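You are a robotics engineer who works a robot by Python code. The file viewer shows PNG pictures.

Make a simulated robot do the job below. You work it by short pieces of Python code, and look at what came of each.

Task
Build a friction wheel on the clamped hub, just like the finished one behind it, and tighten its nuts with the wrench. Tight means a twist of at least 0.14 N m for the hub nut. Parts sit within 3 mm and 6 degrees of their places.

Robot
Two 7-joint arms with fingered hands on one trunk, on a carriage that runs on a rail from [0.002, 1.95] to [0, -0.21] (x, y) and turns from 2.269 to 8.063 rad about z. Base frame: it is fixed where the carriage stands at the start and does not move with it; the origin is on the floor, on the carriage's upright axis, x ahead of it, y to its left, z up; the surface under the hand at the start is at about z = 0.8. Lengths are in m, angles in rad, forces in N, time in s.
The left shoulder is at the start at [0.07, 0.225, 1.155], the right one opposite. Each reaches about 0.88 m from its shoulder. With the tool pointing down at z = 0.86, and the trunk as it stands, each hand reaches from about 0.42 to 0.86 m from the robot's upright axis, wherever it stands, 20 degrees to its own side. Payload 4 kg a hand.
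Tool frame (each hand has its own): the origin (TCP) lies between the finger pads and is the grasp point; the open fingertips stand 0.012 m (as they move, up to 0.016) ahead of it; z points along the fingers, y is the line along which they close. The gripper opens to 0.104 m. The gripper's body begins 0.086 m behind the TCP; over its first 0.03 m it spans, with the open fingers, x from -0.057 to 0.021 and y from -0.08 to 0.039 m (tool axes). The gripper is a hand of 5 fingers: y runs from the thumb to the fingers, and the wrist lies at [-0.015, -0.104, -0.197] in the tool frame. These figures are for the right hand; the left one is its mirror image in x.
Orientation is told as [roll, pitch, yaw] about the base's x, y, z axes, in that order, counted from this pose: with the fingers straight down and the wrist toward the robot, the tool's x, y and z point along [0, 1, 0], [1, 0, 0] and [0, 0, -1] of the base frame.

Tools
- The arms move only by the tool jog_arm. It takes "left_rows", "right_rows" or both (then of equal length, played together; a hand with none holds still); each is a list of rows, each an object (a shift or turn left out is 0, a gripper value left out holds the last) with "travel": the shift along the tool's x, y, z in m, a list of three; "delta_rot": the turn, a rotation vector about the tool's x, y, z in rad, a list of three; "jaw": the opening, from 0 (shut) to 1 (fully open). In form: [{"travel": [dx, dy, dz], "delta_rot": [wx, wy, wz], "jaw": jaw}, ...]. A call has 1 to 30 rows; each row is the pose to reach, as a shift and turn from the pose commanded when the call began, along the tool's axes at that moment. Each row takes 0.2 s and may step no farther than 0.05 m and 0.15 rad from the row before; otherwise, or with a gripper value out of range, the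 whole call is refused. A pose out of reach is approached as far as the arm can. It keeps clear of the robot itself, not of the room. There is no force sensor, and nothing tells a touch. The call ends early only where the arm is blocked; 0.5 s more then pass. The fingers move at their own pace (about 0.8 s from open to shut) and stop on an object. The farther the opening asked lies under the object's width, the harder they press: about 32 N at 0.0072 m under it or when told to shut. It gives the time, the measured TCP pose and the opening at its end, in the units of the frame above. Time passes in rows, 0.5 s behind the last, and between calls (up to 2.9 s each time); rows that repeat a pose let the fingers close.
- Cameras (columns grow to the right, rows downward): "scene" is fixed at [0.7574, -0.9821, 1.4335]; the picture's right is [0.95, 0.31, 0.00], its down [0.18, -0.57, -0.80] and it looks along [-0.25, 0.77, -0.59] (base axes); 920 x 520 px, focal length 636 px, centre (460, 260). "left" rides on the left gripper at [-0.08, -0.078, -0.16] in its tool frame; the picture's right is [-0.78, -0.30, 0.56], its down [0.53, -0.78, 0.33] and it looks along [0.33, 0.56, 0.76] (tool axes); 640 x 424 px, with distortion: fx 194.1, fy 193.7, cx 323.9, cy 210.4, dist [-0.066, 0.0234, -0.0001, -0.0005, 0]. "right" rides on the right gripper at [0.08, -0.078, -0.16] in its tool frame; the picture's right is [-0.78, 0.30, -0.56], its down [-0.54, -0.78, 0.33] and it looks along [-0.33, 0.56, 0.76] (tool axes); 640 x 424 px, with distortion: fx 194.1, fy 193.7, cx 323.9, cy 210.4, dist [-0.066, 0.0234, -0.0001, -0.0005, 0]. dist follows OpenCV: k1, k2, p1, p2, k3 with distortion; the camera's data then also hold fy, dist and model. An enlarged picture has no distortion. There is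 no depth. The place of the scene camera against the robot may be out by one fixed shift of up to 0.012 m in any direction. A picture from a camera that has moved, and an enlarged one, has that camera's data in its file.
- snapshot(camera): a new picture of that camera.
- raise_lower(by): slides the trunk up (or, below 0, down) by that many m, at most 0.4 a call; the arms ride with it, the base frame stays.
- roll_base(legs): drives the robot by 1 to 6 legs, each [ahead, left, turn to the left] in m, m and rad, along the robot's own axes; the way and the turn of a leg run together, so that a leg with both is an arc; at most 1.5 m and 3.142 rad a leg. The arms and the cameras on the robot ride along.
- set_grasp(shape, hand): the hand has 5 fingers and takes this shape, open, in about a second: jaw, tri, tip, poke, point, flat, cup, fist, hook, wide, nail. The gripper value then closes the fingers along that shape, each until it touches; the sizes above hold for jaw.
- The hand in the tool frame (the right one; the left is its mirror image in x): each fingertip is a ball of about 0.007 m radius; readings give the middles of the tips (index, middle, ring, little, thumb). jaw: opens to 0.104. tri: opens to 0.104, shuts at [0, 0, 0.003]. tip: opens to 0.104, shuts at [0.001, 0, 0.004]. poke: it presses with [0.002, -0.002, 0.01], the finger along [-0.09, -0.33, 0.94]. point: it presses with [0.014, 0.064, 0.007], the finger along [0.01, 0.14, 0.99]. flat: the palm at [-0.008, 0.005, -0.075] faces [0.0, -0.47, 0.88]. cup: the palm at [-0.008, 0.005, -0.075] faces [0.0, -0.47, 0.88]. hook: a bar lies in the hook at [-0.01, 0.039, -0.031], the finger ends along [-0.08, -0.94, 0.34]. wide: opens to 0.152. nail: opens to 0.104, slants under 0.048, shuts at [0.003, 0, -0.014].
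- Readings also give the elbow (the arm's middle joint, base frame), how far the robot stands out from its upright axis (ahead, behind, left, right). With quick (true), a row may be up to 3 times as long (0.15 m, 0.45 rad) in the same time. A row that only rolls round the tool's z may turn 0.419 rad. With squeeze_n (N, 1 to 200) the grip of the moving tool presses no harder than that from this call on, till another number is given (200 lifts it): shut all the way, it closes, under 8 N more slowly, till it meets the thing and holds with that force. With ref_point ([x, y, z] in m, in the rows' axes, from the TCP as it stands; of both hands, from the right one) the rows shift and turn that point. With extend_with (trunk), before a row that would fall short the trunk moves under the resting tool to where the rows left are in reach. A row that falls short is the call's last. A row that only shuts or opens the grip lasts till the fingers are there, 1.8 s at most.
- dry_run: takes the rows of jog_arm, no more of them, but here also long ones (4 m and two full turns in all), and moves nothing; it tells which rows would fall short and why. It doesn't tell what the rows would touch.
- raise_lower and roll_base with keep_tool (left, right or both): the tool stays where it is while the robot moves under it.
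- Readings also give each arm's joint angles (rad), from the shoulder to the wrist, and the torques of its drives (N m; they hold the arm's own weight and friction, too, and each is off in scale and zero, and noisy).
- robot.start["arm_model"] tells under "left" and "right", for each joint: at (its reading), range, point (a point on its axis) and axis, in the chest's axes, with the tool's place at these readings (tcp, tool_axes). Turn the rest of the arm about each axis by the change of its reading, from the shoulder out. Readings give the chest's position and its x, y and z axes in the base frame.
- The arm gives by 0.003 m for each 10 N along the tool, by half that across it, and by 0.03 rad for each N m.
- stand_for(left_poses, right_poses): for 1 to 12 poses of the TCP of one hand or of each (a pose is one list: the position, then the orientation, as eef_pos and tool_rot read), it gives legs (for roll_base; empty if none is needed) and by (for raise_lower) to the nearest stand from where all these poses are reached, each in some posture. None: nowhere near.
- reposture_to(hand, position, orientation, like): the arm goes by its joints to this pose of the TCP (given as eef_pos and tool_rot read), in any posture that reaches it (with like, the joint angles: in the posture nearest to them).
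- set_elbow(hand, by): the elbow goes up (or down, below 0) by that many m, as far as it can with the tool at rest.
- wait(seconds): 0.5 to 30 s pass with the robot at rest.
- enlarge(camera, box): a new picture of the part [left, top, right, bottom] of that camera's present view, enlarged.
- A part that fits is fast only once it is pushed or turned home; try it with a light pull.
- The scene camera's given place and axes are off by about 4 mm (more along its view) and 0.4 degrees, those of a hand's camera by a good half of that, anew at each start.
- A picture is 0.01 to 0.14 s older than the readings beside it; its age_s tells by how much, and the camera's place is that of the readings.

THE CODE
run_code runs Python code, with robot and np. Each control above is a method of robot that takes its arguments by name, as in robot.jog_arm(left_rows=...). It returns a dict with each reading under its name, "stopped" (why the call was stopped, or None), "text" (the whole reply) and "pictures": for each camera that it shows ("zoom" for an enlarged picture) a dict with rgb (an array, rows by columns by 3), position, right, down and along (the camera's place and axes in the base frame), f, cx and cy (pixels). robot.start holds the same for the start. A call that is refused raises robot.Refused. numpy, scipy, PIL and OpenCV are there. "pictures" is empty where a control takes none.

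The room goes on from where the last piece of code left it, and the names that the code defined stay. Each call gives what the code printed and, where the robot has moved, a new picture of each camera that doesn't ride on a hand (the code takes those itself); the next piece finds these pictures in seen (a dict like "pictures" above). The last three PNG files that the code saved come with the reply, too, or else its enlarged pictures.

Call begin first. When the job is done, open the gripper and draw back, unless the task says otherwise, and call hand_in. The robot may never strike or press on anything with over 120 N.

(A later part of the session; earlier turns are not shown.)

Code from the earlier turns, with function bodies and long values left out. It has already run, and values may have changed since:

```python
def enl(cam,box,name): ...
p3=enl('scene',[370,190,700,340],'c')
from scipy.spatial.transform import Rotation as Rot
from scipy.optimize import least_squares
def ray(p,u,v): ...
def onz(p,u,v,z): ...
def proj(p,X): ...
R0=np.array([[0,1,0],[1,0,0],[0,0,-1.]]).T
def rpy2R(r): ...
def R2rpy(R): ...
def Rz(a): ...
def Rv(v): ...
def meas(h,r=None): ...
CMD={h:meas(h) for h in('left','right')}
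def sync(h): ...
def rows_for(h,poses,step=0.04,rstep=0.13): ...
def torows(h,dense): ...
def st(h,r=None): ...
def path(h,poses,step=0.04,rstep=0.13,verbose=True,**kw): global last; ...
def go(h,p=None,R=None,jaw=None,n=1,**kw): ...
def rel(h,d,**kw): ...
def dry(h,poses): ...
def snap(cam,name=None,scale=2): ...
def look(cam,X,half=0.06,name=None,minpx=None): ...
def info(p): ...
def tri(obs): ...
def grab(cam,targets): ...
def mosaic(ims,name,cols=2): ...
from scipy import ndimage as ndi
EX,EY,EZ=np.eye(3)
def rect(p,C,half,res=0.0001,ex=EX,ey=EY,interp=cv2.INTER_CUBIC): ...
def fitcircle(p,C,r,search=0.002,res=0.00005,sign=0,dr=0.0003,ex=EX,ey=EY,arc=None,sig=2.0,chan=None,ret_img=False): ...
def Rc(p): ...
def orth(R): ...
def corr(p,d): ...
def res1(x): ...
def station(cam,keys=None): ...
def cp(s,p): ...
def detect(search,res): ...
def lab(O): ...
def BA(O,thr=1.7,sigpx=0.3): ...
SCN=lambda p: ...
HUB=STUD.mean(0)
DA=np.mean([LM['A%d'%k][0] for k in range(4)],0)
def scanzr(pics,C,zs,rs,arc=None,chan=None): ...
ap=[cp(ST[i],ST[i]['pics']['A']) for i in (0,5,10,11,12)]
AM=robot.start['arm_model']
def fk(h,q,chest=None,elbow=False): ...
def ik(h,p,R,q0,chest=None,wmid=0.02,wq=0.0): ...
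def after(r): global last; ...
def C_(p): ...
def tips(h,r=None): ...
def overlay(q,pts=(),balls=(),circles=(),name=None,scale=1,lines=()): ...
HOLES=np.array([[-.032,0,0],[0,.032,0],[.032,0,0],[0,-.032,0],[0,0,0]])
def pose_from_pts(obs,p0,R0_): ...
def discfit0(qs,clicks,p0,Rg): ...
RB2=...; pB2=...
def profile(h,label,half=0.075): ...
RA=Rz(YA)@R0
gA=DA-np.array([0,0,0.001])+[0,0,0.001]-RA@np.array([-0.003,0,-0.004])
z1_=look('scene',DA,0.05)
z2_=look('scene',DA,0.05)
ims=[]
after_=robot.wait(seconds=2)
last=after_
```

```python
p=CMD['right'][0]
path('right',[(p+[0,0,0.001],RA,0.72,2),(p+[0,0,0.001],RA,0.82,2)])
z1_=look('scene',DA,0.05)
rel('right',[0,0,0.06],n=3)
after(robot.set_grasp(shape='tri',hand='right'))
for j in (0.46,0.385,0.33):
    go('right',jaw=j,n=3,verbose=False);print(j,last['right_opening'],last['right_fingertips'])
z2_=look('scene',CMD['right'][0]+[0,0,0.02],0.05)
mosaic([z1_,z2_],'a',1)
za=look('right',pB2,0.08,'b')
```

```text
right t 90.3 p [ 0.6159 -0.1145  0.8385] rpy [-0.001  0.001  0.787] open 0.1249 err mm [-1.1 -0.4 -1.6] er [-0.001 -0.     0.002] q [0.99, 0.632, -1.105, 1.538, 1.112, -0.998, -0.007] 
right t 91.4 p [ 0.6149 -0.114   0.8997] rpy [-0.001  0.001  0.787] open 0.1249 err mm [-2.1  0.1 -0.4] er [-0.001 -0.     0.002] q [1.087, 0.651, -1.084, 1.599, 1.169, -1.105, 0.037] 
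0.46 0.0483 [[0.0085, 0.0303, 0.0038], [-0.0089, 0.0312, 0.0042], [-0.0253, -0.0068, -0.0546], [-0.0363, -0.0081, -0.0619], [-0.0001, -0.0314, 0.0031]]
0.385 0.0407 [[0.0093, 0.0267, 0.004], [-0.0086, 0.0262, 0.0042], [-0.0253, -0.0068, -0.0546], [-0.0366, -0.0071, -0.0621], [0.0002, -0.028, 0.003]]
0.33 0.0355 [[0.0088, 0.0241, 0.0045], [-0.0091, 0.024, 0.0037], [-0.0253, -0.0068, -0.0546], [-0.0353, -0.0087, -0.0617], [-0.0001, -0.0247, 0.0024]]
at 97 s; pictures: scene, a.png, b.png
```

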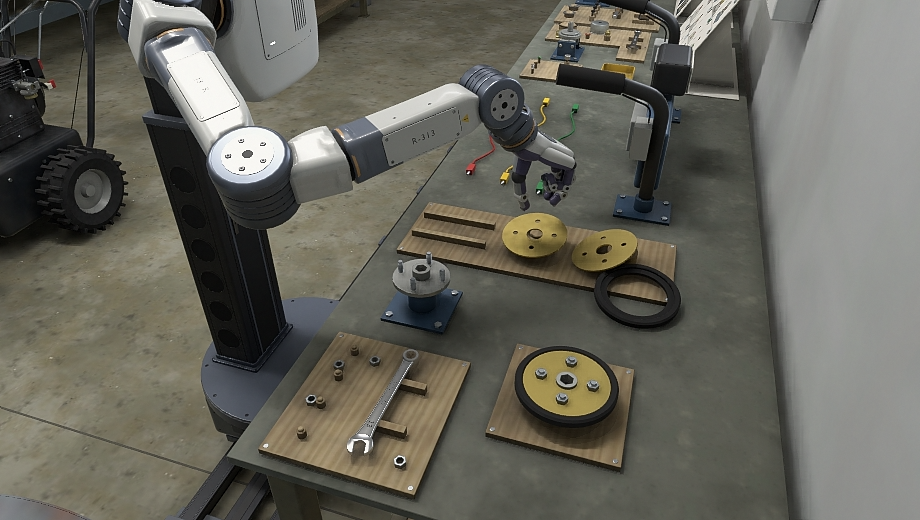

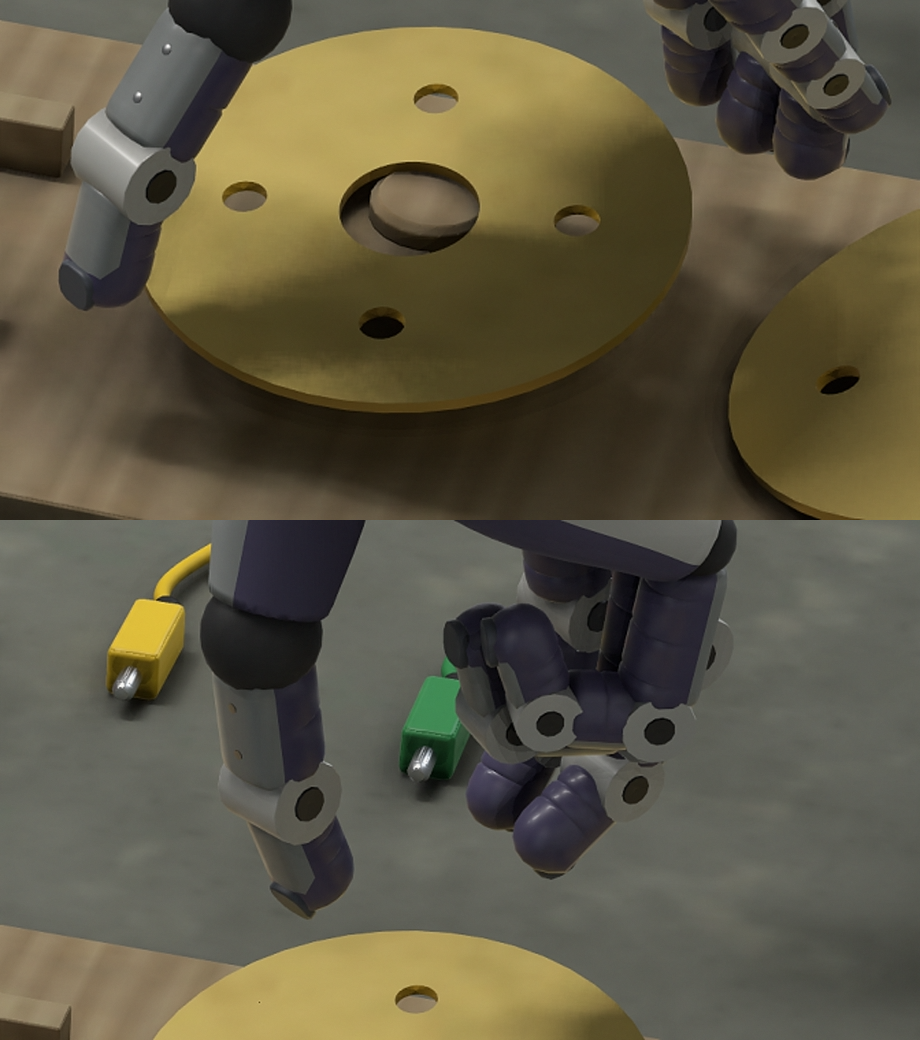

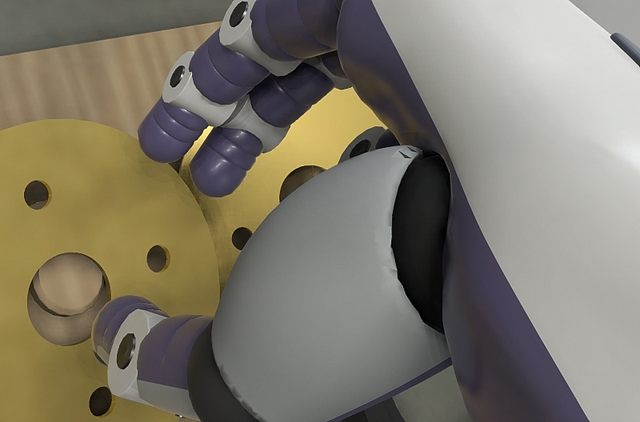

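```python
def frame_zy(z,y):
    z=np.array(z,float)/np.linalg.norm(z);y=np.array(y,float)-z*(np.array(y)@z);y/=np.linalg.norm(y)
    return np.stack([np.cross(y,z),y,z],1)
nB=RB2[:,2]
RG=frame_zy(-nB,RB2[:,1]);print(R2rpy(RG),RG)
OFF=np.array([0,0,0.001])
cmid=pB2-0.001*nB
gG=cmid+OFF-RG@np.array([0,-0.0334,0.0028]);print(gG)
print(dry('right',[(gG+0.07*nB,RG,None),(gG,RG,None)]))
path('right',[([0.66,-0.11,0.93],Rz(1.1)@R0,0.46),(gG+0.06*nB,RG,0.46),(gG+0.02*nB,RG,0.46,3)])
za=look('right',pB2,0.07);zb=look('scene',pB2,0.06)
T=tips('right');print((T-OFF-pB2)@RB2)
def disc_c(p,R): return [(p+R@h,0.0043,R) for h in HOLES[:4]]+[(p,0.0134,R),(p,0.0535,R)]
overlay(C_(za),balls=[(t-OFF,0.007) for t in T[[0,1,4]]],circles=disc_c(pB2,RB2),name='a',scale=2)
overlay(C_(zb),balls=[(t-OFF,0.007) for t in T[[0,1,4]]],circles=disc_c(pB2,RB2),name='b');
```

```text
[-0.4106 -0.0009  1.7346] [[-0.9047 -0.163   0.3937]
 [-0.1491  0.9866  0.0659]
 [-0.3991  0.0009 -0.9169]]
[ 0.7235 -0.0883  0.8331]
every row is in reach
right fingertips at the last pose, as now bent (base frame): [[0.715, -0.066, 0.824], [0.731, -0.063, 0.832], [0.727, -0.095, 0.892], [0.735, -0.095, 0.903], [0.73, -0.113, 0.829]]
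right t 99.5 p [ 0.7153 -0.0884  0.8488] rpy [-0.409 -0.001  1.734] open 0.0474 err mm [-0.4  1.2 -2.7] er [-0.     0.002 -0.001] q [1.126, 0.326, -1.002, 0.876, 1.581, -1.11, -1.587] 
[[-0.0104  0.0653  0.0162]
 [ 0.0083  0.0655  0.0147]
 [ 0.0242  0.0278  0.074 ]
 [ 0.0342  0.0259  0.0811]
 [-0.0016  0.0025  0.0166]]
at 100 s; pictures: scene, a.png, b.png
```

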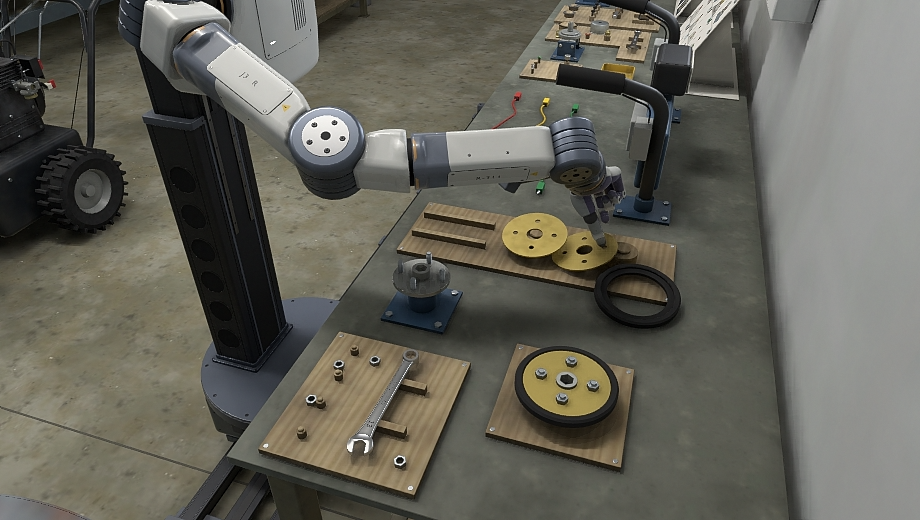

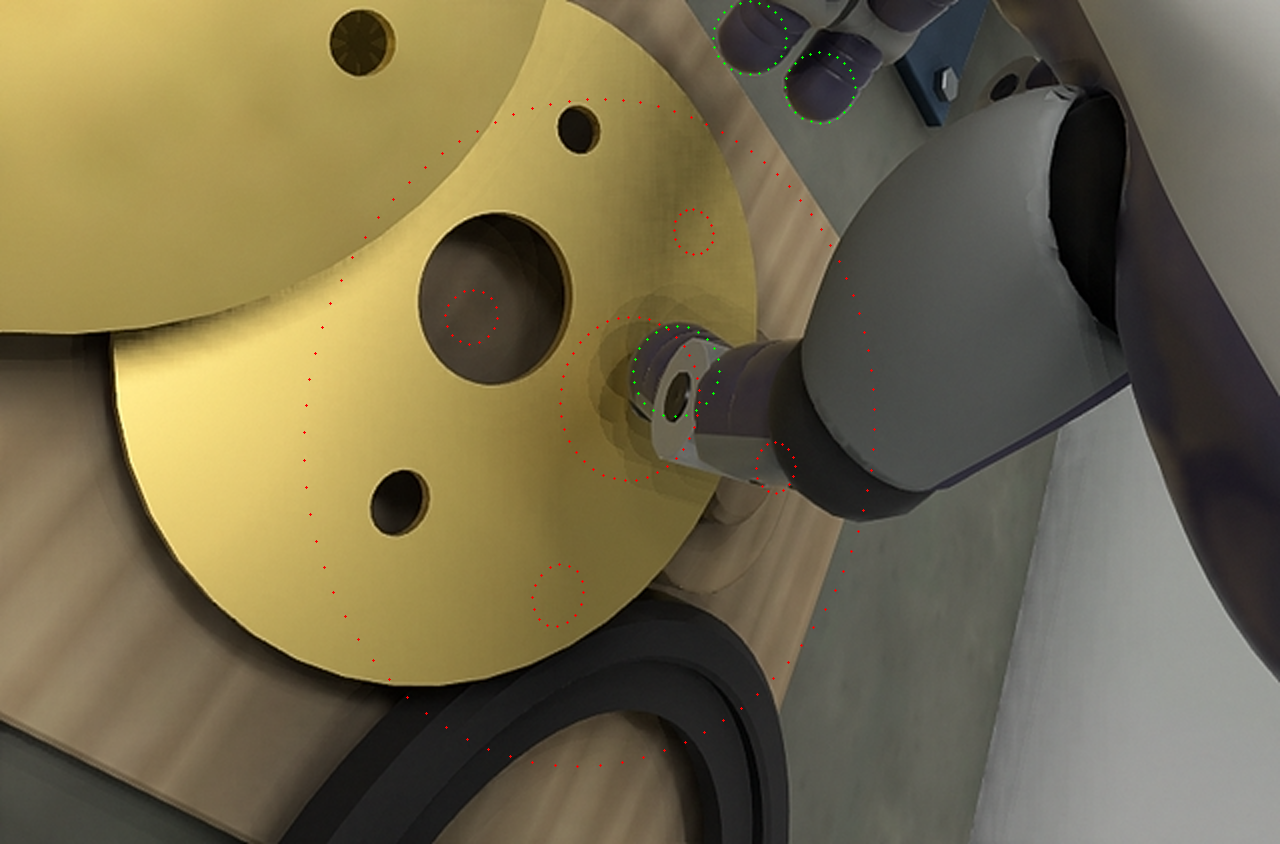

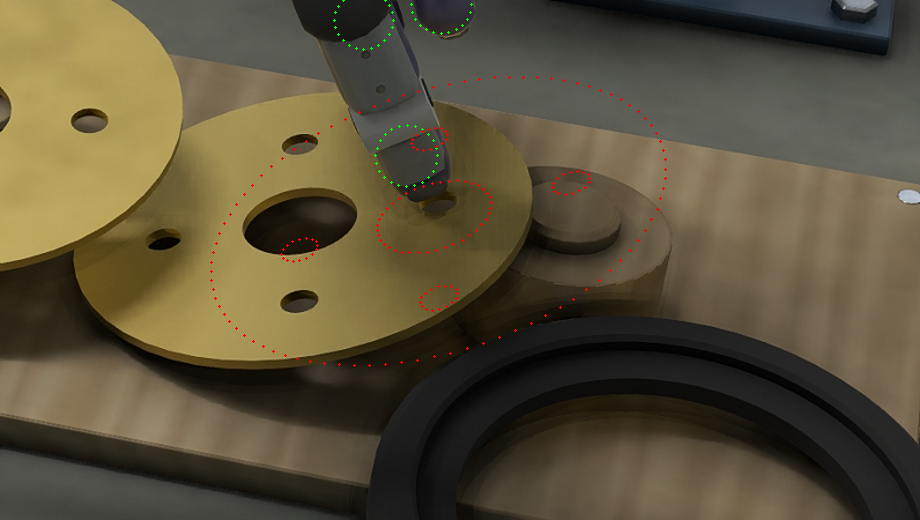

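```python
qa,qb=C_(za),C_(zb)
pB3,RB3,e=discfit0([qa,qb],[(0,1,(578/2,130/2)),(0,3,(400/2,502/2)),(0,4,(495/2,297/2)),(1,0,(164,239)),(1,1,(300,144)),(1,2,(438,204)),(1,3,(299,301)),(1,4,(300,221))],pB2,RB2)
print(pB3,Rot.from_matrix(RB3).as_rotvec(),RB3[:,2],e)
last=robot.wait(seconds=2)
zb=look('scene',[0.67,-0.12,0.83],0.07)
overlay(C_(zb),circles=disc_c(pB3,RB3),name='a')
zl=look('left',[0.67,-0.12,0.83],0.09,'b')
zr=look('right',[0.66,-0.12,0.83],0.09,'c')
```

```text
[ 0.6994 -0.1227  0.8234] [ 0.0234 -0.276   0.1484] [-0.2697 -0.0433  0.962 ] [ 1.0555  1.4359  1.9347 -0.9409  2.983   0.3958 -0.9007  0.0628 -0.4971  0.8662 -0.6625 -0.0147 -0.4849  1.3385 -0.9789  0.6772]
at 102 s; pictures: scene, a.png, b.png, c.png
```

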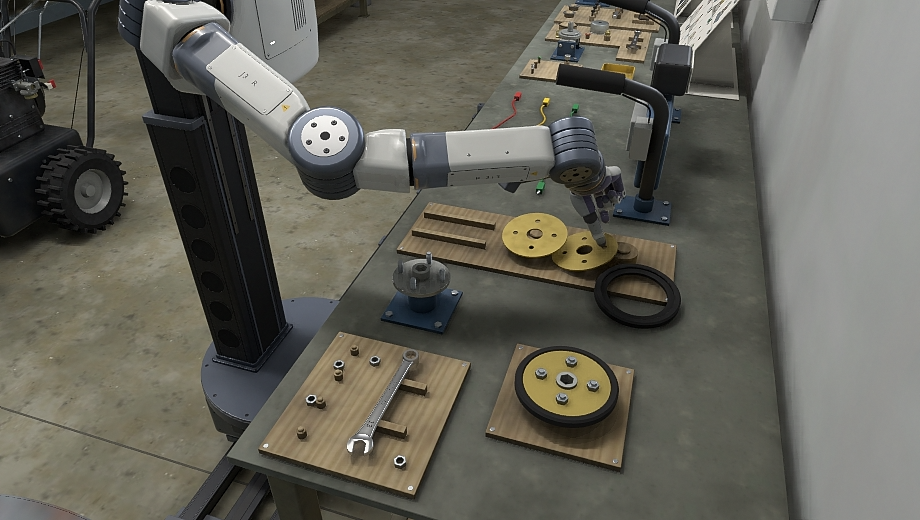

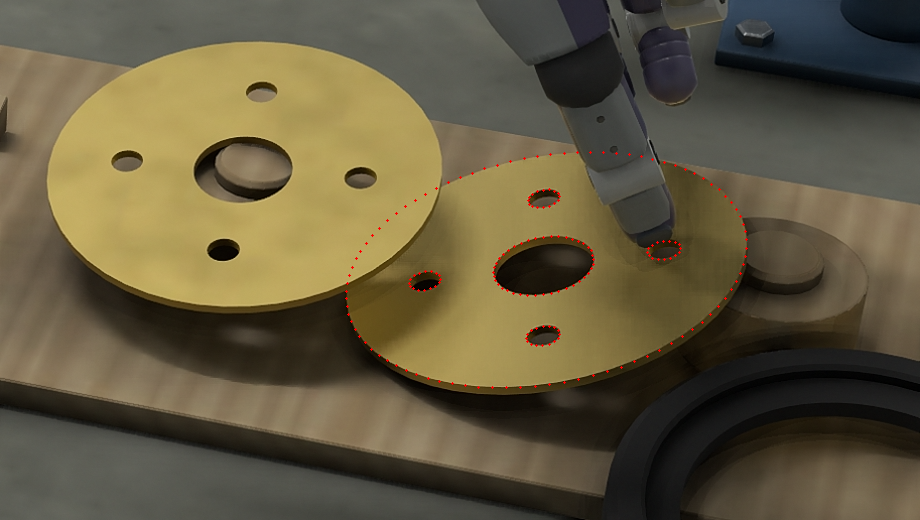

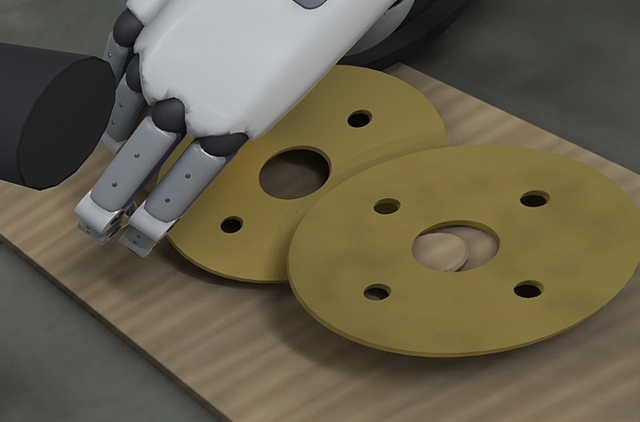

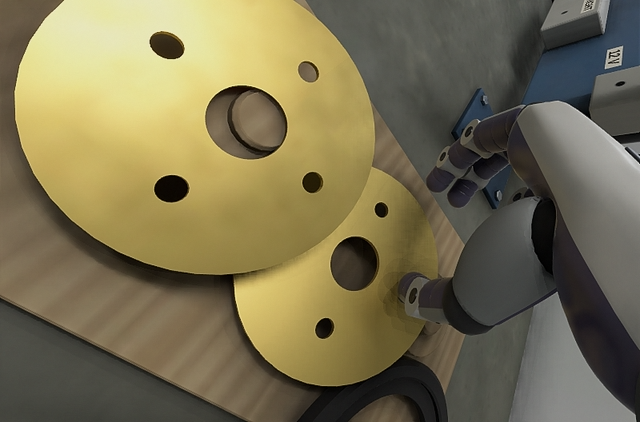

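```python
nB=RB3[:,2]
RG=frame_zy(-nB,RB3[:,1]);print(R2rpy(RG))
cmid=pB3-0.001*nB
gG=cmid+OFF-RG@np.array([0,-0.0334,0.0028]);print(gG)
path('right',[(CMD['right'][0]+[0,0,0.012],CMD['right'][1],None,2),(gG+0.035*nB,RG,None,5),(gG+0.014*nB,RG,None,4)])
za=look('right',pB3,0.07);zb=look('scene',pB3,0.05)
T=tips('right');print((T-OFF-pB3)@RB3)
overlay(C_(za),balls=[(t-OFF,0.007) for t in T[[0,1,4]]],circles=disc_c(pB3,RB3),name='a',scale=2)
overlay(C_(zb),balls=[(t-OFF,0.007) for t in T[[0,1,4]]],circles=disc_c(pB3,RB3),name='b');
```

```text
[-0.2767 -0.0027  1.7205]
[ 0.6939 -0.0898  0.8262]
right t 104.2 p [ 0.6912 -0.09    0.8382] rpy [-0.279  0.001  1.72 ] open 0.0474 err mm [ 1.1  0.4 -1.5] er [-0.003 -0.003 -0.   ] q [1.122, 0.325, -1.011, 0.881, 1.581, -1.197, -1.492] 
[[-0.0085  0.0642  0.0108]
 [ 0.0102  0.0645  0.0093]
 [ 0.0259  0.027   0.0688]
 [ 0.0358  0.0252  0.0759]
 [ 0.0003  0.0015  0.0114]]
at 104 s; pictures: scene, a.png, b.png
```

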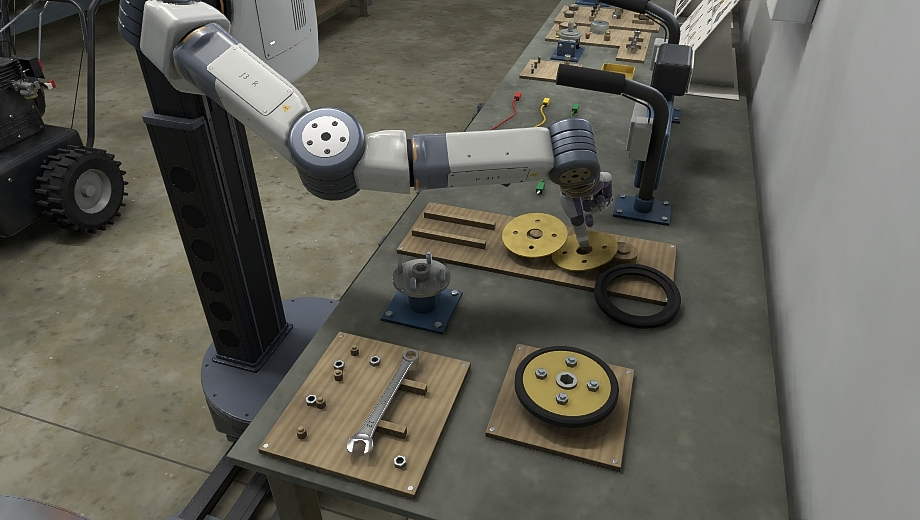

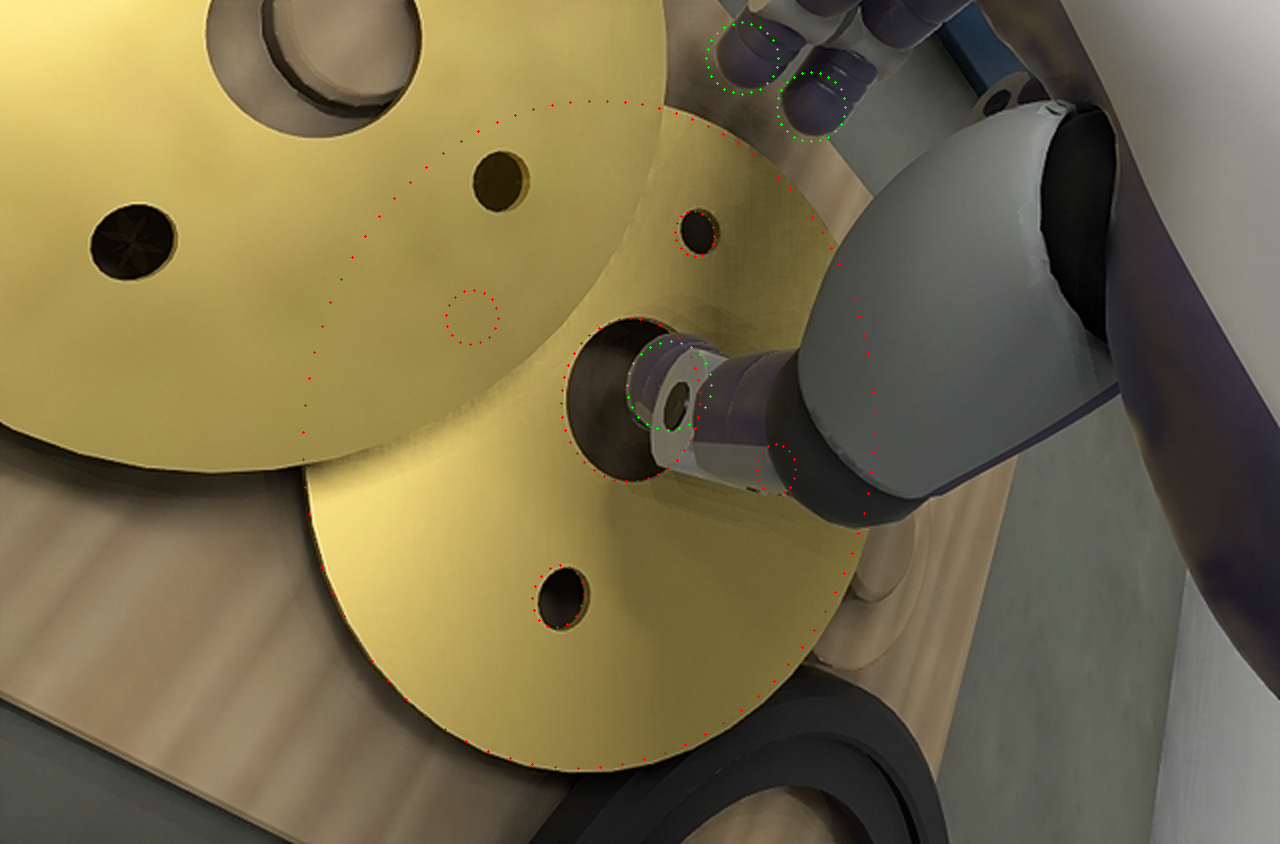

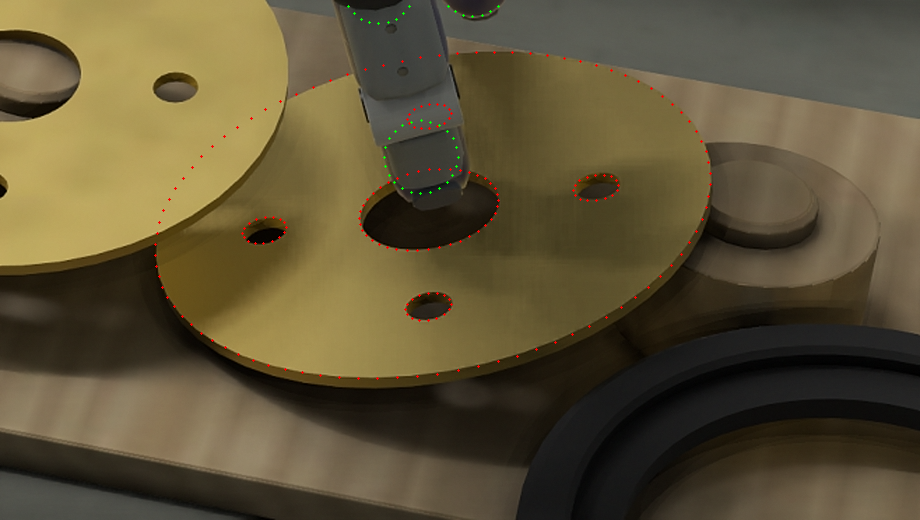

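```python
RG2=RG@Rv([-0.03,0,0])
path('right',[(gG+0.002*nB,RG2,None,5),(gG+0.002*nB,RG2,None,1)])
T=tips('right');print((T-OFF-pB3)@RB3)
path('right',[(gG+0.002*nB,RG2,0.28,1),(gG+0.002*nB,RG2,None,3)],squeeze_n=12)
T=tips('right');print((T-OFF-pB3)@RB3,last['right_fingertips'])
z1_=look('scene',pB3,0.05)
rel('right',[0,0,0.005],n=4)
print(last['right_fingertips'])
z2_=look('scene',pB3,0.05)
mosaic([z1_,z2_],'a',1)
za=look('right',pB3,0.07,'b');zl=look('left',pB3,0.07,'c')
```

```text
right t 105.6 p [ 0.6948 -0.0902  0.8274] rpy [-0.274 -0.028  1.727] open 0.0474 err mm [ 1.4 -0.3 -0.7] er [-0.004  0.002 -0.002] q [1.112, 0.297, -0.99, 0.805, 1.609, -1.199, -1.566] 
[[-0.0081  0.0635  0.0004]
 [ 0.0106  0.0639 -0.0012]
 [ 0.0266  0.0246  0.0571]
 [ 0.0366  0.0225  0.0641]
 [ 0.0007  0.0008 -0.0009]]
right t 107.6 p [ 0.695  -0.0905  0.8277] rpy [-0.274 -0.027  1.725] open 0.0223 err mm [ 1.6 -0.6 -0.4] er [-0.005  0.002 -0.004] q [1.114, 0.298, -0.99, 0.806, 1.607, -1.199, -1.564] 
[[-0.0068  0.0491 -0.0004]
 [ 0.0106  0.0497  0.0003]
 [ 0.026   0.0253  0.0648]
 [ 0.0377  0.0244  0.0693]
 [ 0.0014  0.0137 -0.0004]] [[0.0082, 0.0165, 0.0038], [-0.0092, 0.0171, 0.0031], [-0.0245, -0.0057, -0.062], [-0.0362, -0.0064, -0.0666], [-0.0001, -0.0189, 0.0029]]
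right t 108.7 p [ 0.6944 -0.0908  0.8304] rpy [-0.274 -0.028  1.725] open 0.0216 err mm [ 1.  -0.9 -2.7] er [-0.004  0.002 -0.004] q [1.117, 0.302, -0.988, 0.815, 1.606, -1.204, -1.555] 
[[0.0096, 0.0154, 0.0042], [-0.0092, 0.0171, 0.0031], [-0.0242, -0.0065, -0.0567], [-0.0368, -0.0081, -0.0632], [0.0002, -0.0212, 0.0029]]
at 109 s; pictures: scene, a.png, b.png, c.png
```

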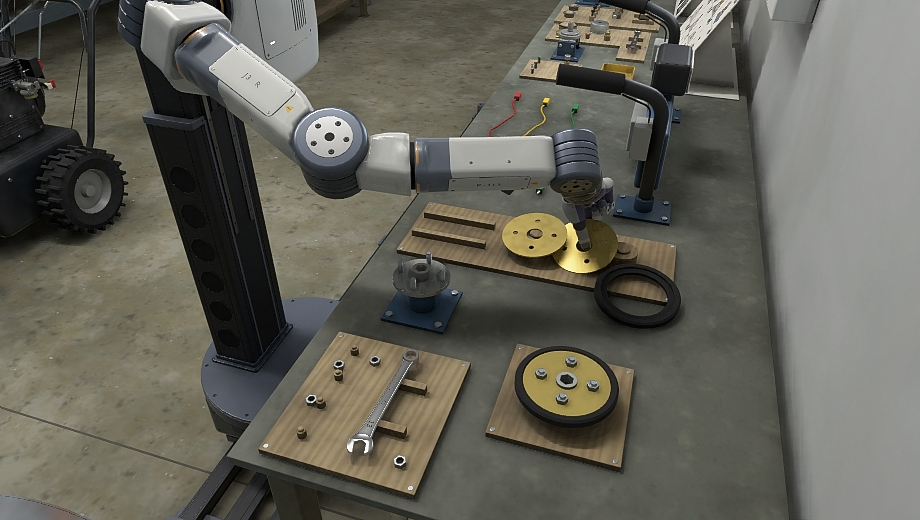

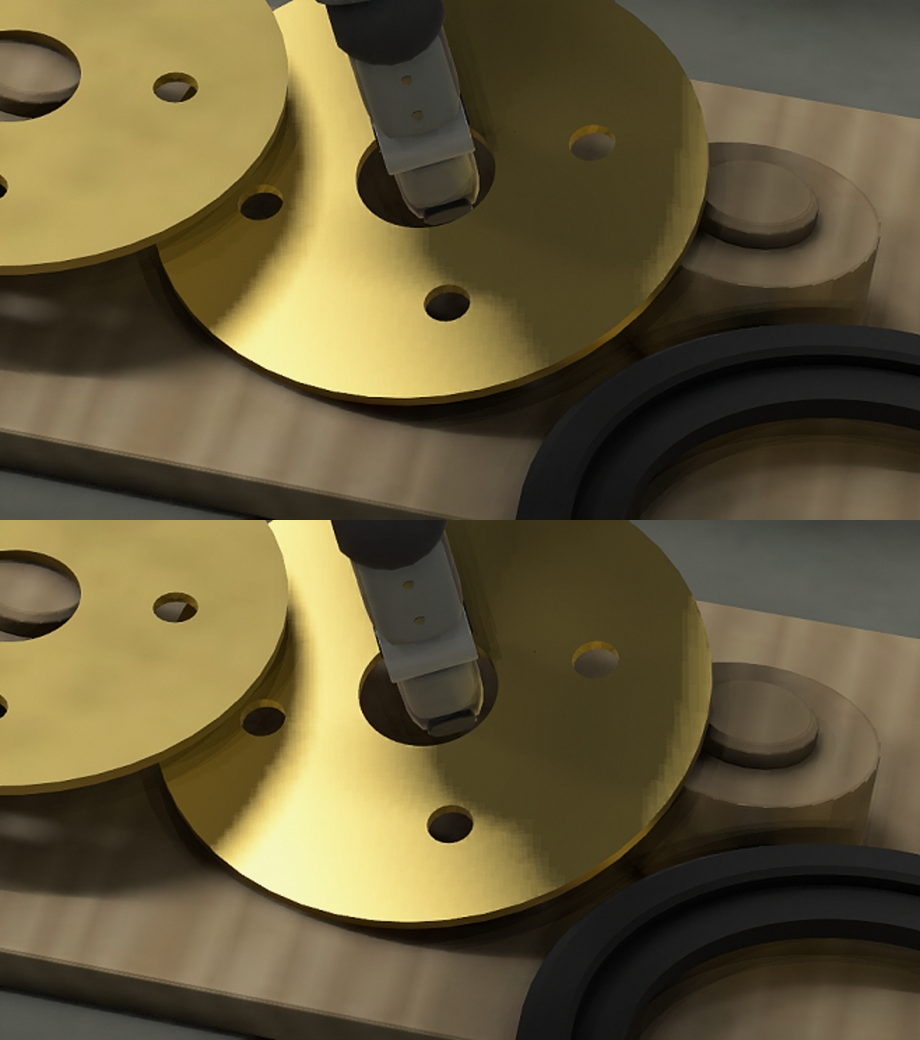

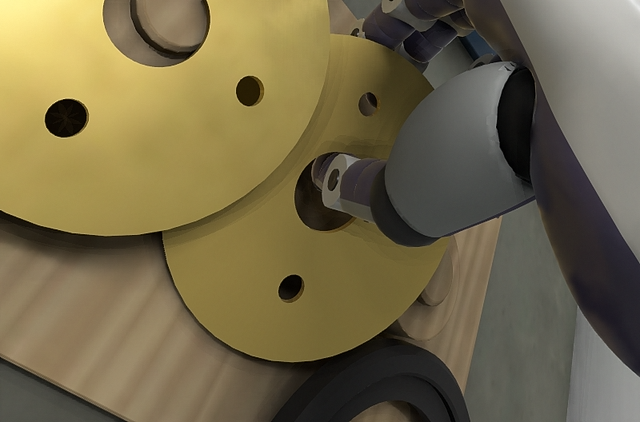

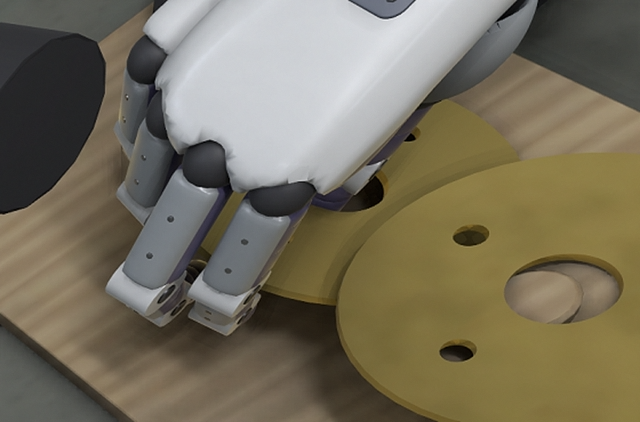

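```python
p=gG+0.002*nB
path('right',[(p,RG2,None,3)]+[(p,RG2,j) for j in (0.33,0.38,0.42,0.46,0.46)])
z1_=look('scene',[0.67,-0.12,0.83],0.07)
path('right',[(p+0.03*nB,RG2,None,6),(p+0.08*nB,RG2,None,3)])
z2_=look('scene',[0.67,-0.12,0.83],0.07)
mosaic([z1_,z2_],'a',1)
zr=look('right',[0.66,-0.12,0.83],0.09,'b')
# reach study for a level, palm-up hand
def Rpinch(az,tilt,roll=0):
    """fingers point along azimuth az, tilted down by tilt; tool y (thumb->fingers) down"""
    z=np.array([np.cos(az)*np.cos(tilt),np.sin(az)*np.cos(tilt),-np.sin(tilt)])
    return frame_zy(z,-EZ)@Rv([0,0,roll])
rng=np.random.default_rng(0)
def ikall(h,p,R,ch,n=14):
    lo,hi=np.array(AM[h]['range']).T;out=[]
    for i in range(n):
        q,e,m=ik(h,np.array(p),R,lo+(hi-lo)*rng.uniform(0.15,0.85,7),ch)
        if e<0.01 and not any(np.abs(q-o[0]).max()<0.3 for o in out): out.append((q,m,fk(h,q,ch,True)))
    return sorted(out,key=lambda o:-o[1])
ch=(np.array(last['chest position']),np.eye(3));print(ch[0])
for nm,c,z,tl in (('A',DA,0.835,0.3),('hub',HUB,0.885,0.0)):
  for az in (0,0.785,1.57):
    p_=np.array([c[0]-0.045*np.cos(az),c[1]-0.045*np.sin(az),z])
    for q,m,el in ikall('right',p_,Rpinch(az,tl),ch,8)[:3]: print(nm,az,np.round(q,2),round(m,2),np.round(el,2))
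```

```text
right t 111.4 p [ 0.6943 -0.0902  0.8271] rpy [-0.274 -0.028  1.727] open 0.0464 err mm [ 0.9 -0.3 -1. ] er [-0.004  0.002 -0.002] q [1.11, 0.3, -0.988, 0.813, 1.604, -1.201, -1.56] 
right t 113.6 p [ 0.6721 -0.0937  0.9044] rpy [-0.274 -0.029  1.727] open 0.0464 err mm [ 0.3 -0.4 -0.7] er [-0.003  0.002 -0.002] q [1.171, 0.422, -1.002, 1.079, 1.623, -1.265, -1.349] 
[-0.      0.0001  1.1703]
A 0 [ 1.11  0.62 -1.58  1.93  0.49 -1.34 -1.68] 0.58 [ 0.33 -0.41  1.04]
A 0 [ 1.29  0.6  -1.8   1.93 -2.59  1.26  1.6 ] 0.27 [ 0.35 -0.4   1.08]
A 0.785 [ 0.93  0.91 -1.28  1.83 -2.08  0.82  0.14] 0.68 [ 0.25 -0.48  1.04]
A 0.785 [ 1.45  0.9  -1.97  1.83  1.1  -0.52 -2.75] 0.26 [ 0.29 -0.48  1.14]
A 1.57 [ 1.13  0.73 -1.35  1.18 -1.23  1.15 -1.32] 0.85 [ 0.31 -0.44  1.06]
A 1.57 [ 1.    0.69 -1.09  1.18  1.74 -1.26  1.86] 0.74 [ 0.3  -0.43  1.03]
A 1.57 [ 1.62 -0.27  2.3   1.18  1.64  1.42 -2.51] 0.13 [ 0.4  -0.15  1.17]
hub 0 [ 0.26  1.41 -1.02  2.45 -0.15 -1.01 -1.58] 0.06 [ 0.1  -0.56  1.1 ]
hub 0 [-0.31 -0.14  0.37  2.45  0.32 -1.24  2.78] 0.06 [-0.02 -0.19  0.84]
hub 0 [-0.41  0.16  0.23  2.45 -2.85  1.14 -0.03] 0.01 [-0.04 -0.28  0.86]
hub 0.785 [-0.61  1.98 -0.36  2.01 -2.12 -0.42  0.29] 0.5 [ 0.16 -0.54  1.27]
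hub 0.785 [ 0.49  1.66 -1.17  2.01 -0.35  0.26 -1.67] 0.5 [ 0.07 -0.57  1.19]
hub 0.785 [-0.36  0.67  0.46  2.01  1.46 -1.2   2.27] 0.5 [-0.01 -0.44  0.92]
hub 1.57 [ 0.85  1.25 -1.16  1.29 -0.75  1.36 -1.82] 0.65 [ 0.17 -0.54  1.09]
hub 1.57 [ 0.49  1.13 -0.57  1.3   2.13 -1.5   1.45] 0.5 [ 0.16 -0.53  1.04]
at 114 s; pictures: scene, a.png, b.png
```

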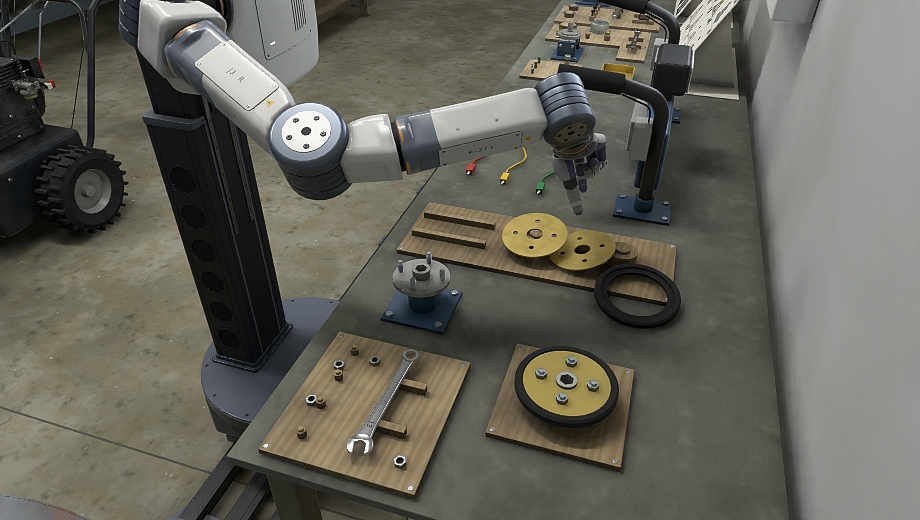

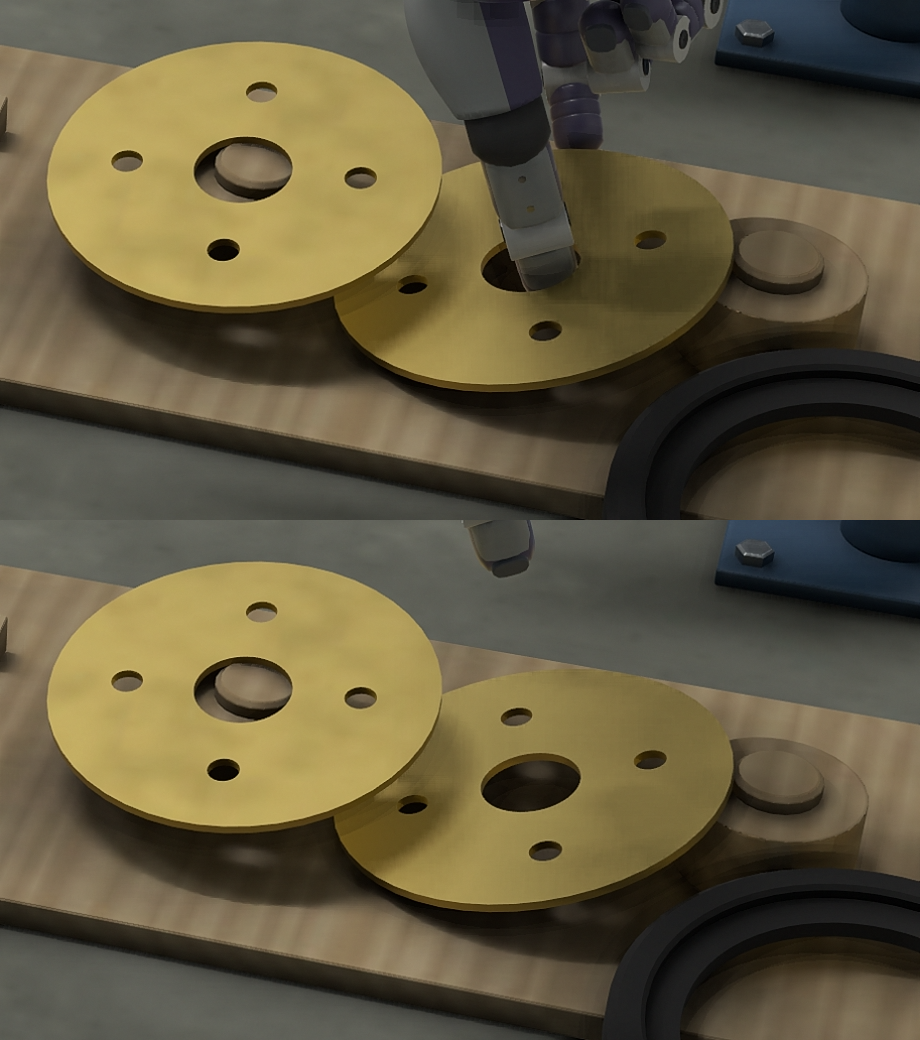

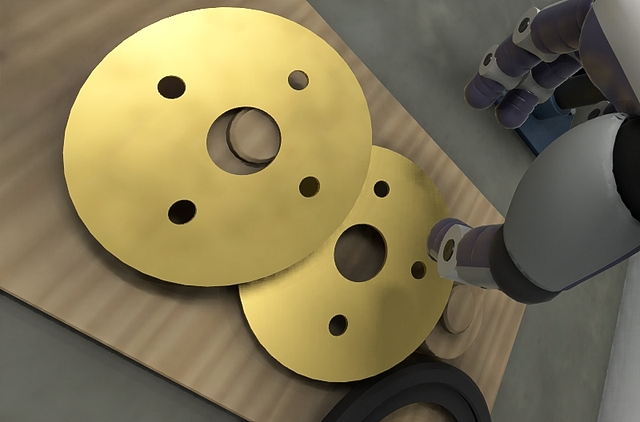

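```python
TD=0.002
def yel(rgb):
    a=ndi.gaussian_filter(rgb.astype(float),(0.6,0.6,0));return (np.minimum(a[...,0],a[...,1])-a[...,2])/(a.sum(2)+60)
def disc_model(p,R,cam,t=None):
    t=TD if t is None else t
    P=[];N=[]
    for c,r,sg,n in [(np.zeros(3),0.05345,1,120),(np.zeros(3),0.0134,-1,48)]+[(h,0.0043,-1,24) for h in HOLES[:4]]:
        th=np.linspace(0,2*np.pi,n,endpoint=False);d=np.stack([np.cos(th),np.sin(th),0*th],1)
        X=c+r*d;nn=sg*d;camo=R.T@(cam-p)
        vis=((camo-X)*nn).sum(1)>0
        X[vis,2]=-t;P.append(X);N.append(nn)
    return np.vstack(P),np.vstack(N)
def disc_edges(q,Y,p,R,rng_):
    X,N=disc_model(p,R,q['position'])
    s=np.linspace(-rng_,rng_,41)
    W=p+(X[:,None,:]+s[None,:,None]*N[:,None,:])@R.T
    uv=proj(q,W.reshape(-1,3)).reshape(len(X),-1,2)
    v=ndi.map_coordinates(Y,[uv[...,1]-0.5,uv[...,0]-0.5],order=1,cval=np.nan)
    g=-(v[:,2:]-v[:,:-2]);g=np.nan_to_num(g,nan=-1)
    k=g.argmax(1);ok=(k>0)&(k<38);kk=np.clip(k,1,37);i=np.arange(len(X))
    a,b,c=g[i,kk-1],g[i,kk],g[i,kk+1];f=np.clip(0.5*(a-c)/(a-2*b+c-1e-9),-1,1)
    so=s[kk+1]+f*(s[1]-s[0])
    inn=p+(X+(so-0.0006)[:,None]*N)@R.T;out=p+(X+(so+0.0006)[:,None]*N)@R.T
    sv=lambda Z:ndi.map_coordinates(Y,(proj(q,Z)[:,::-1]-0.5).T,order=1,cval=0)
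    ok&=(sv(inn)>0.115)&(sv(inn)-sv(out)>0.04)&~np.isnan(v).any(1)
    E=proj(q,p+(X+so[:,None]*N)@R.T)
    Tn=np.cross(EZ,N);t2=proj(q,p+(X+0.0002*Tn)@R.T)-proj(q,p+X@R.T);t2/=np.linalg.norm(t2,axis=1)[:,None]
    n2=np.stack([-t2[:,1],t2[:,0]],1)
    return X[ok],E[ok],n2[ok]
def discfit(qs,p,R,rngs=(0.003,0.0015,0.0008,0.0006),verbose=True,planar=False):
    Ys=[yel(q['rgb']) for q in qs]
    for rg in rngs:
        D=[disc_edges(q,Y,p,R,rg) for q,Y in zip(qs,Ys)]
        def f(x):
            if planar: x=np.array([x[0],x[1],0,0,0,x[2]])
            R2=Rv(x[3:])@R
            return np.concatenate([((proj(q,p+x[:3]+X@R2.T)-E)*n).sum(1) for q,(X,E,n) in zip(qs,D) if len(X)])
        o=least_squares(f,np.zeros(3 if planar else 6),x_scale=1e-3,loss='cauchy',f_scale=max(0.5,rg*700))
        x=o.x if not planar else np.array([o.x[0],o.x[1],0,0,0,o.x[2]])
        p=p+x[:3];R=Rv(x[3:])@R
    if verbose: print('disc',p,'rv',Rot.from_matrix(R).as_rotvec(),'n',[len(d[0]) for d in D],'med px %.2f'%np.median(np.abs(o.fun)))
    return p,R
for t_ in (0.0016,0.002,0.0024,0.0028):
    TD=t_; discfit(ap,DA,np.eye(3))
TD=0.002
qs=[C_(zr),C_(z2_)]
pA1,RA1,e=discfit0(qs,[(0,0,(171,87)),(0,1,(298,80)),(0,2,(309,187)),(0,3,(182,212)),(1,0,(127,161)),(1,1,(261,91)),(1,2,(360,177)),(1,3,(223,249))],DA,np.eye(3))
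pA1,RA1=discfit(qs,pA1,RA1)
pB4,RB4,e=discfit0(qs,[(0,1,(382,189)),(0,2,(418,270)),(0,3,(338,325)),(1,0,(413,284)),(1,1,(516,196)),(1,2,(650,239)),(1,3,(545,330))],pB3,RB3)
pB4,RB4=discfit(qs,pB4,RB4)
mosaic([overlay(q,circles=disc_c(pA1,RA1)+disc_c(pB4,RB4)) for q in qs],'a',1)
```

```text
disc [ 0.6191 -0.1162  0.8335] rv [0.0144 0.004  0.0174] n [98, 79, 153, 126, 126] med px 0.64
disc [ 0.6193 -0.1166  0.8339] rv [ 0.0053  0.0012 -0.0029] n [101, 83, 149, 141, 130] med px 0.58
disc [ 0.6194 -0.1165  0.8343] rv [ 0.0075 -0.0025 -0.0041] n [119, 77, 164, 129, 135] med px 0.53
disc [ 0.6193 -0.1165  0.8347] rv [ 0.0061 -0.0001 -0.0028] n [130, 95, 189, 126, 143] med px 0.52
disc [ 0.6158 -0.1238  0.8375] rv [ 0.1759 -0.0893  0.0583] n [87, 148] med px 0.48
disc [ 0.6961 -0.1231  0.8235] rv [ 0.0164 -0.2619  0.2747] n [68, 118] med px 0.53
at 114 s; pictures: a.png
```

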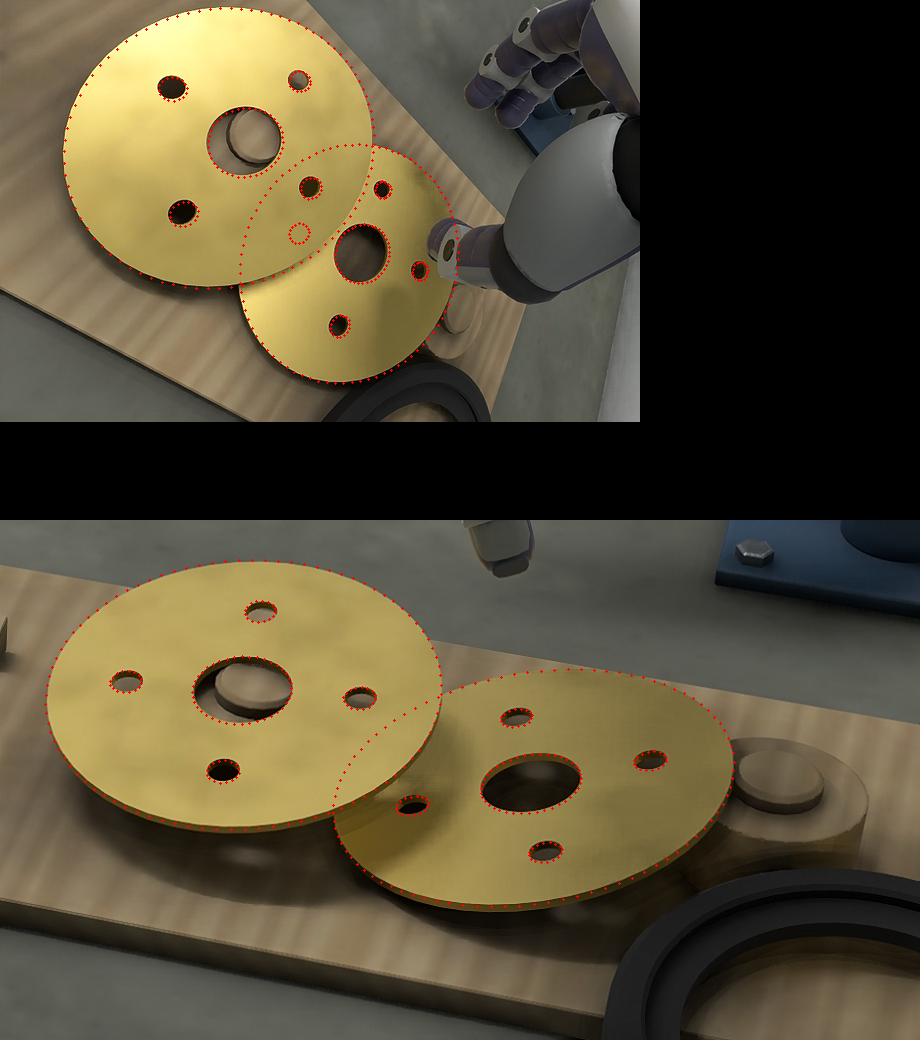

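```python
def disc_edges(q,YY,p,R,rng_):
    Y,Lm=YY
    X,N=disc_model(p,R,q['position'],0.0)
    s=np.linspace(-rng_,rng_,41)
    W=p+(X[:,None,:]+s[None,:,None]*N[:,None,:])@R.T
    uv=proj(q,W.reshape(-1,3)).reshape(len(X),-1,2)
    v=ndi.map_coordinates(Lm,[uv[...,1]-0.5,uv[...,0]-0.5],order=3,cval=np.nan,prefilter=False)
    g=-(v[:,2:]-v[:,:-2]);g=np.nan_to_num(g,nan=-1)
    k=g.argmax(1);ok=(k>0)&(k<38);kk=np.clip(k,1,37);i=np.arange(len(X))
    a,b,c=g[i,kk-1],g[i,kk],g[i,kk+1];f=np.clip(0.5*(a-c)/(a-2*b+c-1e-9),-1,1)
    so=s[kk+1]+f*(s[1]-s[0])
    inn=p+(X+(so-0.0008)[:,None]*N)@R.T;out=p+(X+(so+0.0008)[:,None]*N)@R.T
    sv=lambda I,Z:ndi.map_coordinates(I,(proj(q,Z)[:,::-1]-0.5).T,order=1,cval=0)
    ok&=(sv(Y,inn)>0.115)&(sv(Lm,inn)-sv(Lm,out)>0.15*sv(Lm,inn))&~np.isnan(v).any(1)
    E=proj(q,p+(X+so[:,None]*N)@R.T)
    Tn=np.cross(EZ,N);t2=proj(q,p+(X+0.0002*Tn)@R.T)-proj(q,p+X@R.T);t2/=np.linalg.norm(t2,axis=1)[:,None]
    n2=np.stack([-t2[:,1],t2[:,0]],1)
    return X[ok],E[ok],n2[ok]
_yel=yel
def yel(rgb): return _yel(rgb),ndi.gaussian_filter(rgb.astype(float)@np.array([0.5,1,-0.8]),0.5)
discfit(ap,DA,np.eye(3));print(DA)
for q in ap: discfit([q],DA,np.eye(3))
pA1,RA1=discfit(qs,pA1,RA1);discfit(qs[:1],pA1,RA1);discfit(qs[1:],pA1,RA1)
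pB4,RB4=discfit(qs,pB4,RB4)
```

```text
disc [ 0.6191 -0.1162  0.8341] rv [-0.0021 -0.0009 -0.0028] n [263, 252, 244, 245, 251] med px 0.15
[ 0.6191 -0.1162  0.8341]
disc [ 0.619  -0.1163  0.8342] rv [-0.0024  0.0008 -0.0024] n [263] med px 0.10
disc [ 0.6191 -0.1163  0.8342] rv [-0.0024 -0.0001 -0.0021] n [253] med px 0.10
disc [ 0.6191 -0.1162  0.8342] rv [-0.0019 -0.0006 -0.0029] n [244] med px 0.11
disc [ 0.6189 -0.1152  0.8334] rv [-0.0011 -0.0012 -0.0034] n [245] med px 0.12
disc [ 0.619  -0.1162  0.835 ] rv [ 0.0074  0.0042 -0.0037] n [242] med px 0.11
disc [ 0.6159 -0.1233  0.8374] rv [ 0.1622 -0.0892  0.0551] n [85, 261] med px 0.14
disc [ 0.615  -0.1234  0.8366] rv [ 0.1673 -0.0908  0.0545] n [227] med px 0.13
disc [ 0.6158 -0.1225  0.8369] rv [ 0.1633 -0.089   0.0551] n [261] med px 0.10
disc [ 0.6959 -0.1228  0.8238] rv [ 0.0119 -0.26    0.275 ] n [61, 218] med px 0.14
at 114 s; pictures: none, as the robot has not moved
```

```python
q3=SCN(p3)
print('board',[np.round(onz(q3,*u,0.808),4) for u in [(167,85),(75,218),(855,203)]])
print('rails',[np.round(onz(q3,*u,0.82),4) for u in [(152,114),(349,143),(118,164),(323,194)]])
path('right',[([0.60,-0.25,1.0],Rz(1.0)@R0,None),([0.52,-0.40,1.02],Rz(0.9)@R0,None)])
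zs=look('scene',[0.7,0.07,1.0],0.12,'a');zl=look('left',[0.7,0.07,1.0],0.15,'b')
ch=(np.array(last['chest position']),np.eye(3))
for nm,c,z,tl,az in (('A',pA1,0.84,0.43,-1.22),('hub',HUB,0.885,0.0,-1.27),('hub',HUB,0.885,-0.1,-1.27)):
    p_=np.array([c[0]-0.045*np.cos(az),c[1]-0.045*np.sin(az),z])
    for q,m,el in ikall('left',p_,Rpinch(az,tl),ch,10)[:4]: print(nm,az,np.round(q,2),round(m,2),np.round(el,2))
```

```text
board [array([ 0.4012, -0.0376,  0.808 ]), array([ 0.4006, -0.1977,  0.808 ]), array([ 0.8443, -0.0363,  0.808 ])]
rails [array([ 0.4111, -0.0923,  0.82  ]), array([ 0.5393, -0.0857,  0.82  ]), array([ 0.4111, -0.1523,  0.82  ]), array([ 0.539 , -0.1442,  0.82  ])]
right t 116.4 p [ 0.5193 -0.4003  1.0191] rpy [0.002 0.002 0.906] open 0.0464 err mm [-0.7 -0.3 -0.9] er [-0.     0.003  0.006] q [1.058, 1.316, -0.806, 1.634, 1.845, -1.321, -0.644] 
A -1.22 [ 1.24  0.33 -1.54  1.42 -1.81  0.95 -0.14] 0.73 [0.38 0.32 1.06]
A -1.22 [ 0.72  0.08 -0.71  1.42  0.75 -1.48  2.69] 0.32 [0.31 0.24 0.92]
hub -1.27 [ 0.97  0.08 -1.46  1.6  -2.4   0.73  0.3 ] 0.46 [0.35 0.23 0.98]
hub -1.27 [ 0.41 -0.19 -0.82  1.6   0.51 -1.14  2.77] 0.21 [0.21 0.15 0.87]
hub -1.27 [ 0.82  0.08 -1.34  1.6  -2.46  0.68  0.16] 0.4 [0.32 0.23 0.94]
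hub -1.27 [ 0.36 -0.17 -0.8   1.6   0.56 -1.02  2.7 ] 0.23 [0.2  0.15 0.86]
hub -1.27 [ 1.64 -0.13 -2.28  1.6   2.85  0.37  2.17] 0.02 [0.41 0.17 1.18]
at 116 s; pictures: scene, a.png, b.png
```

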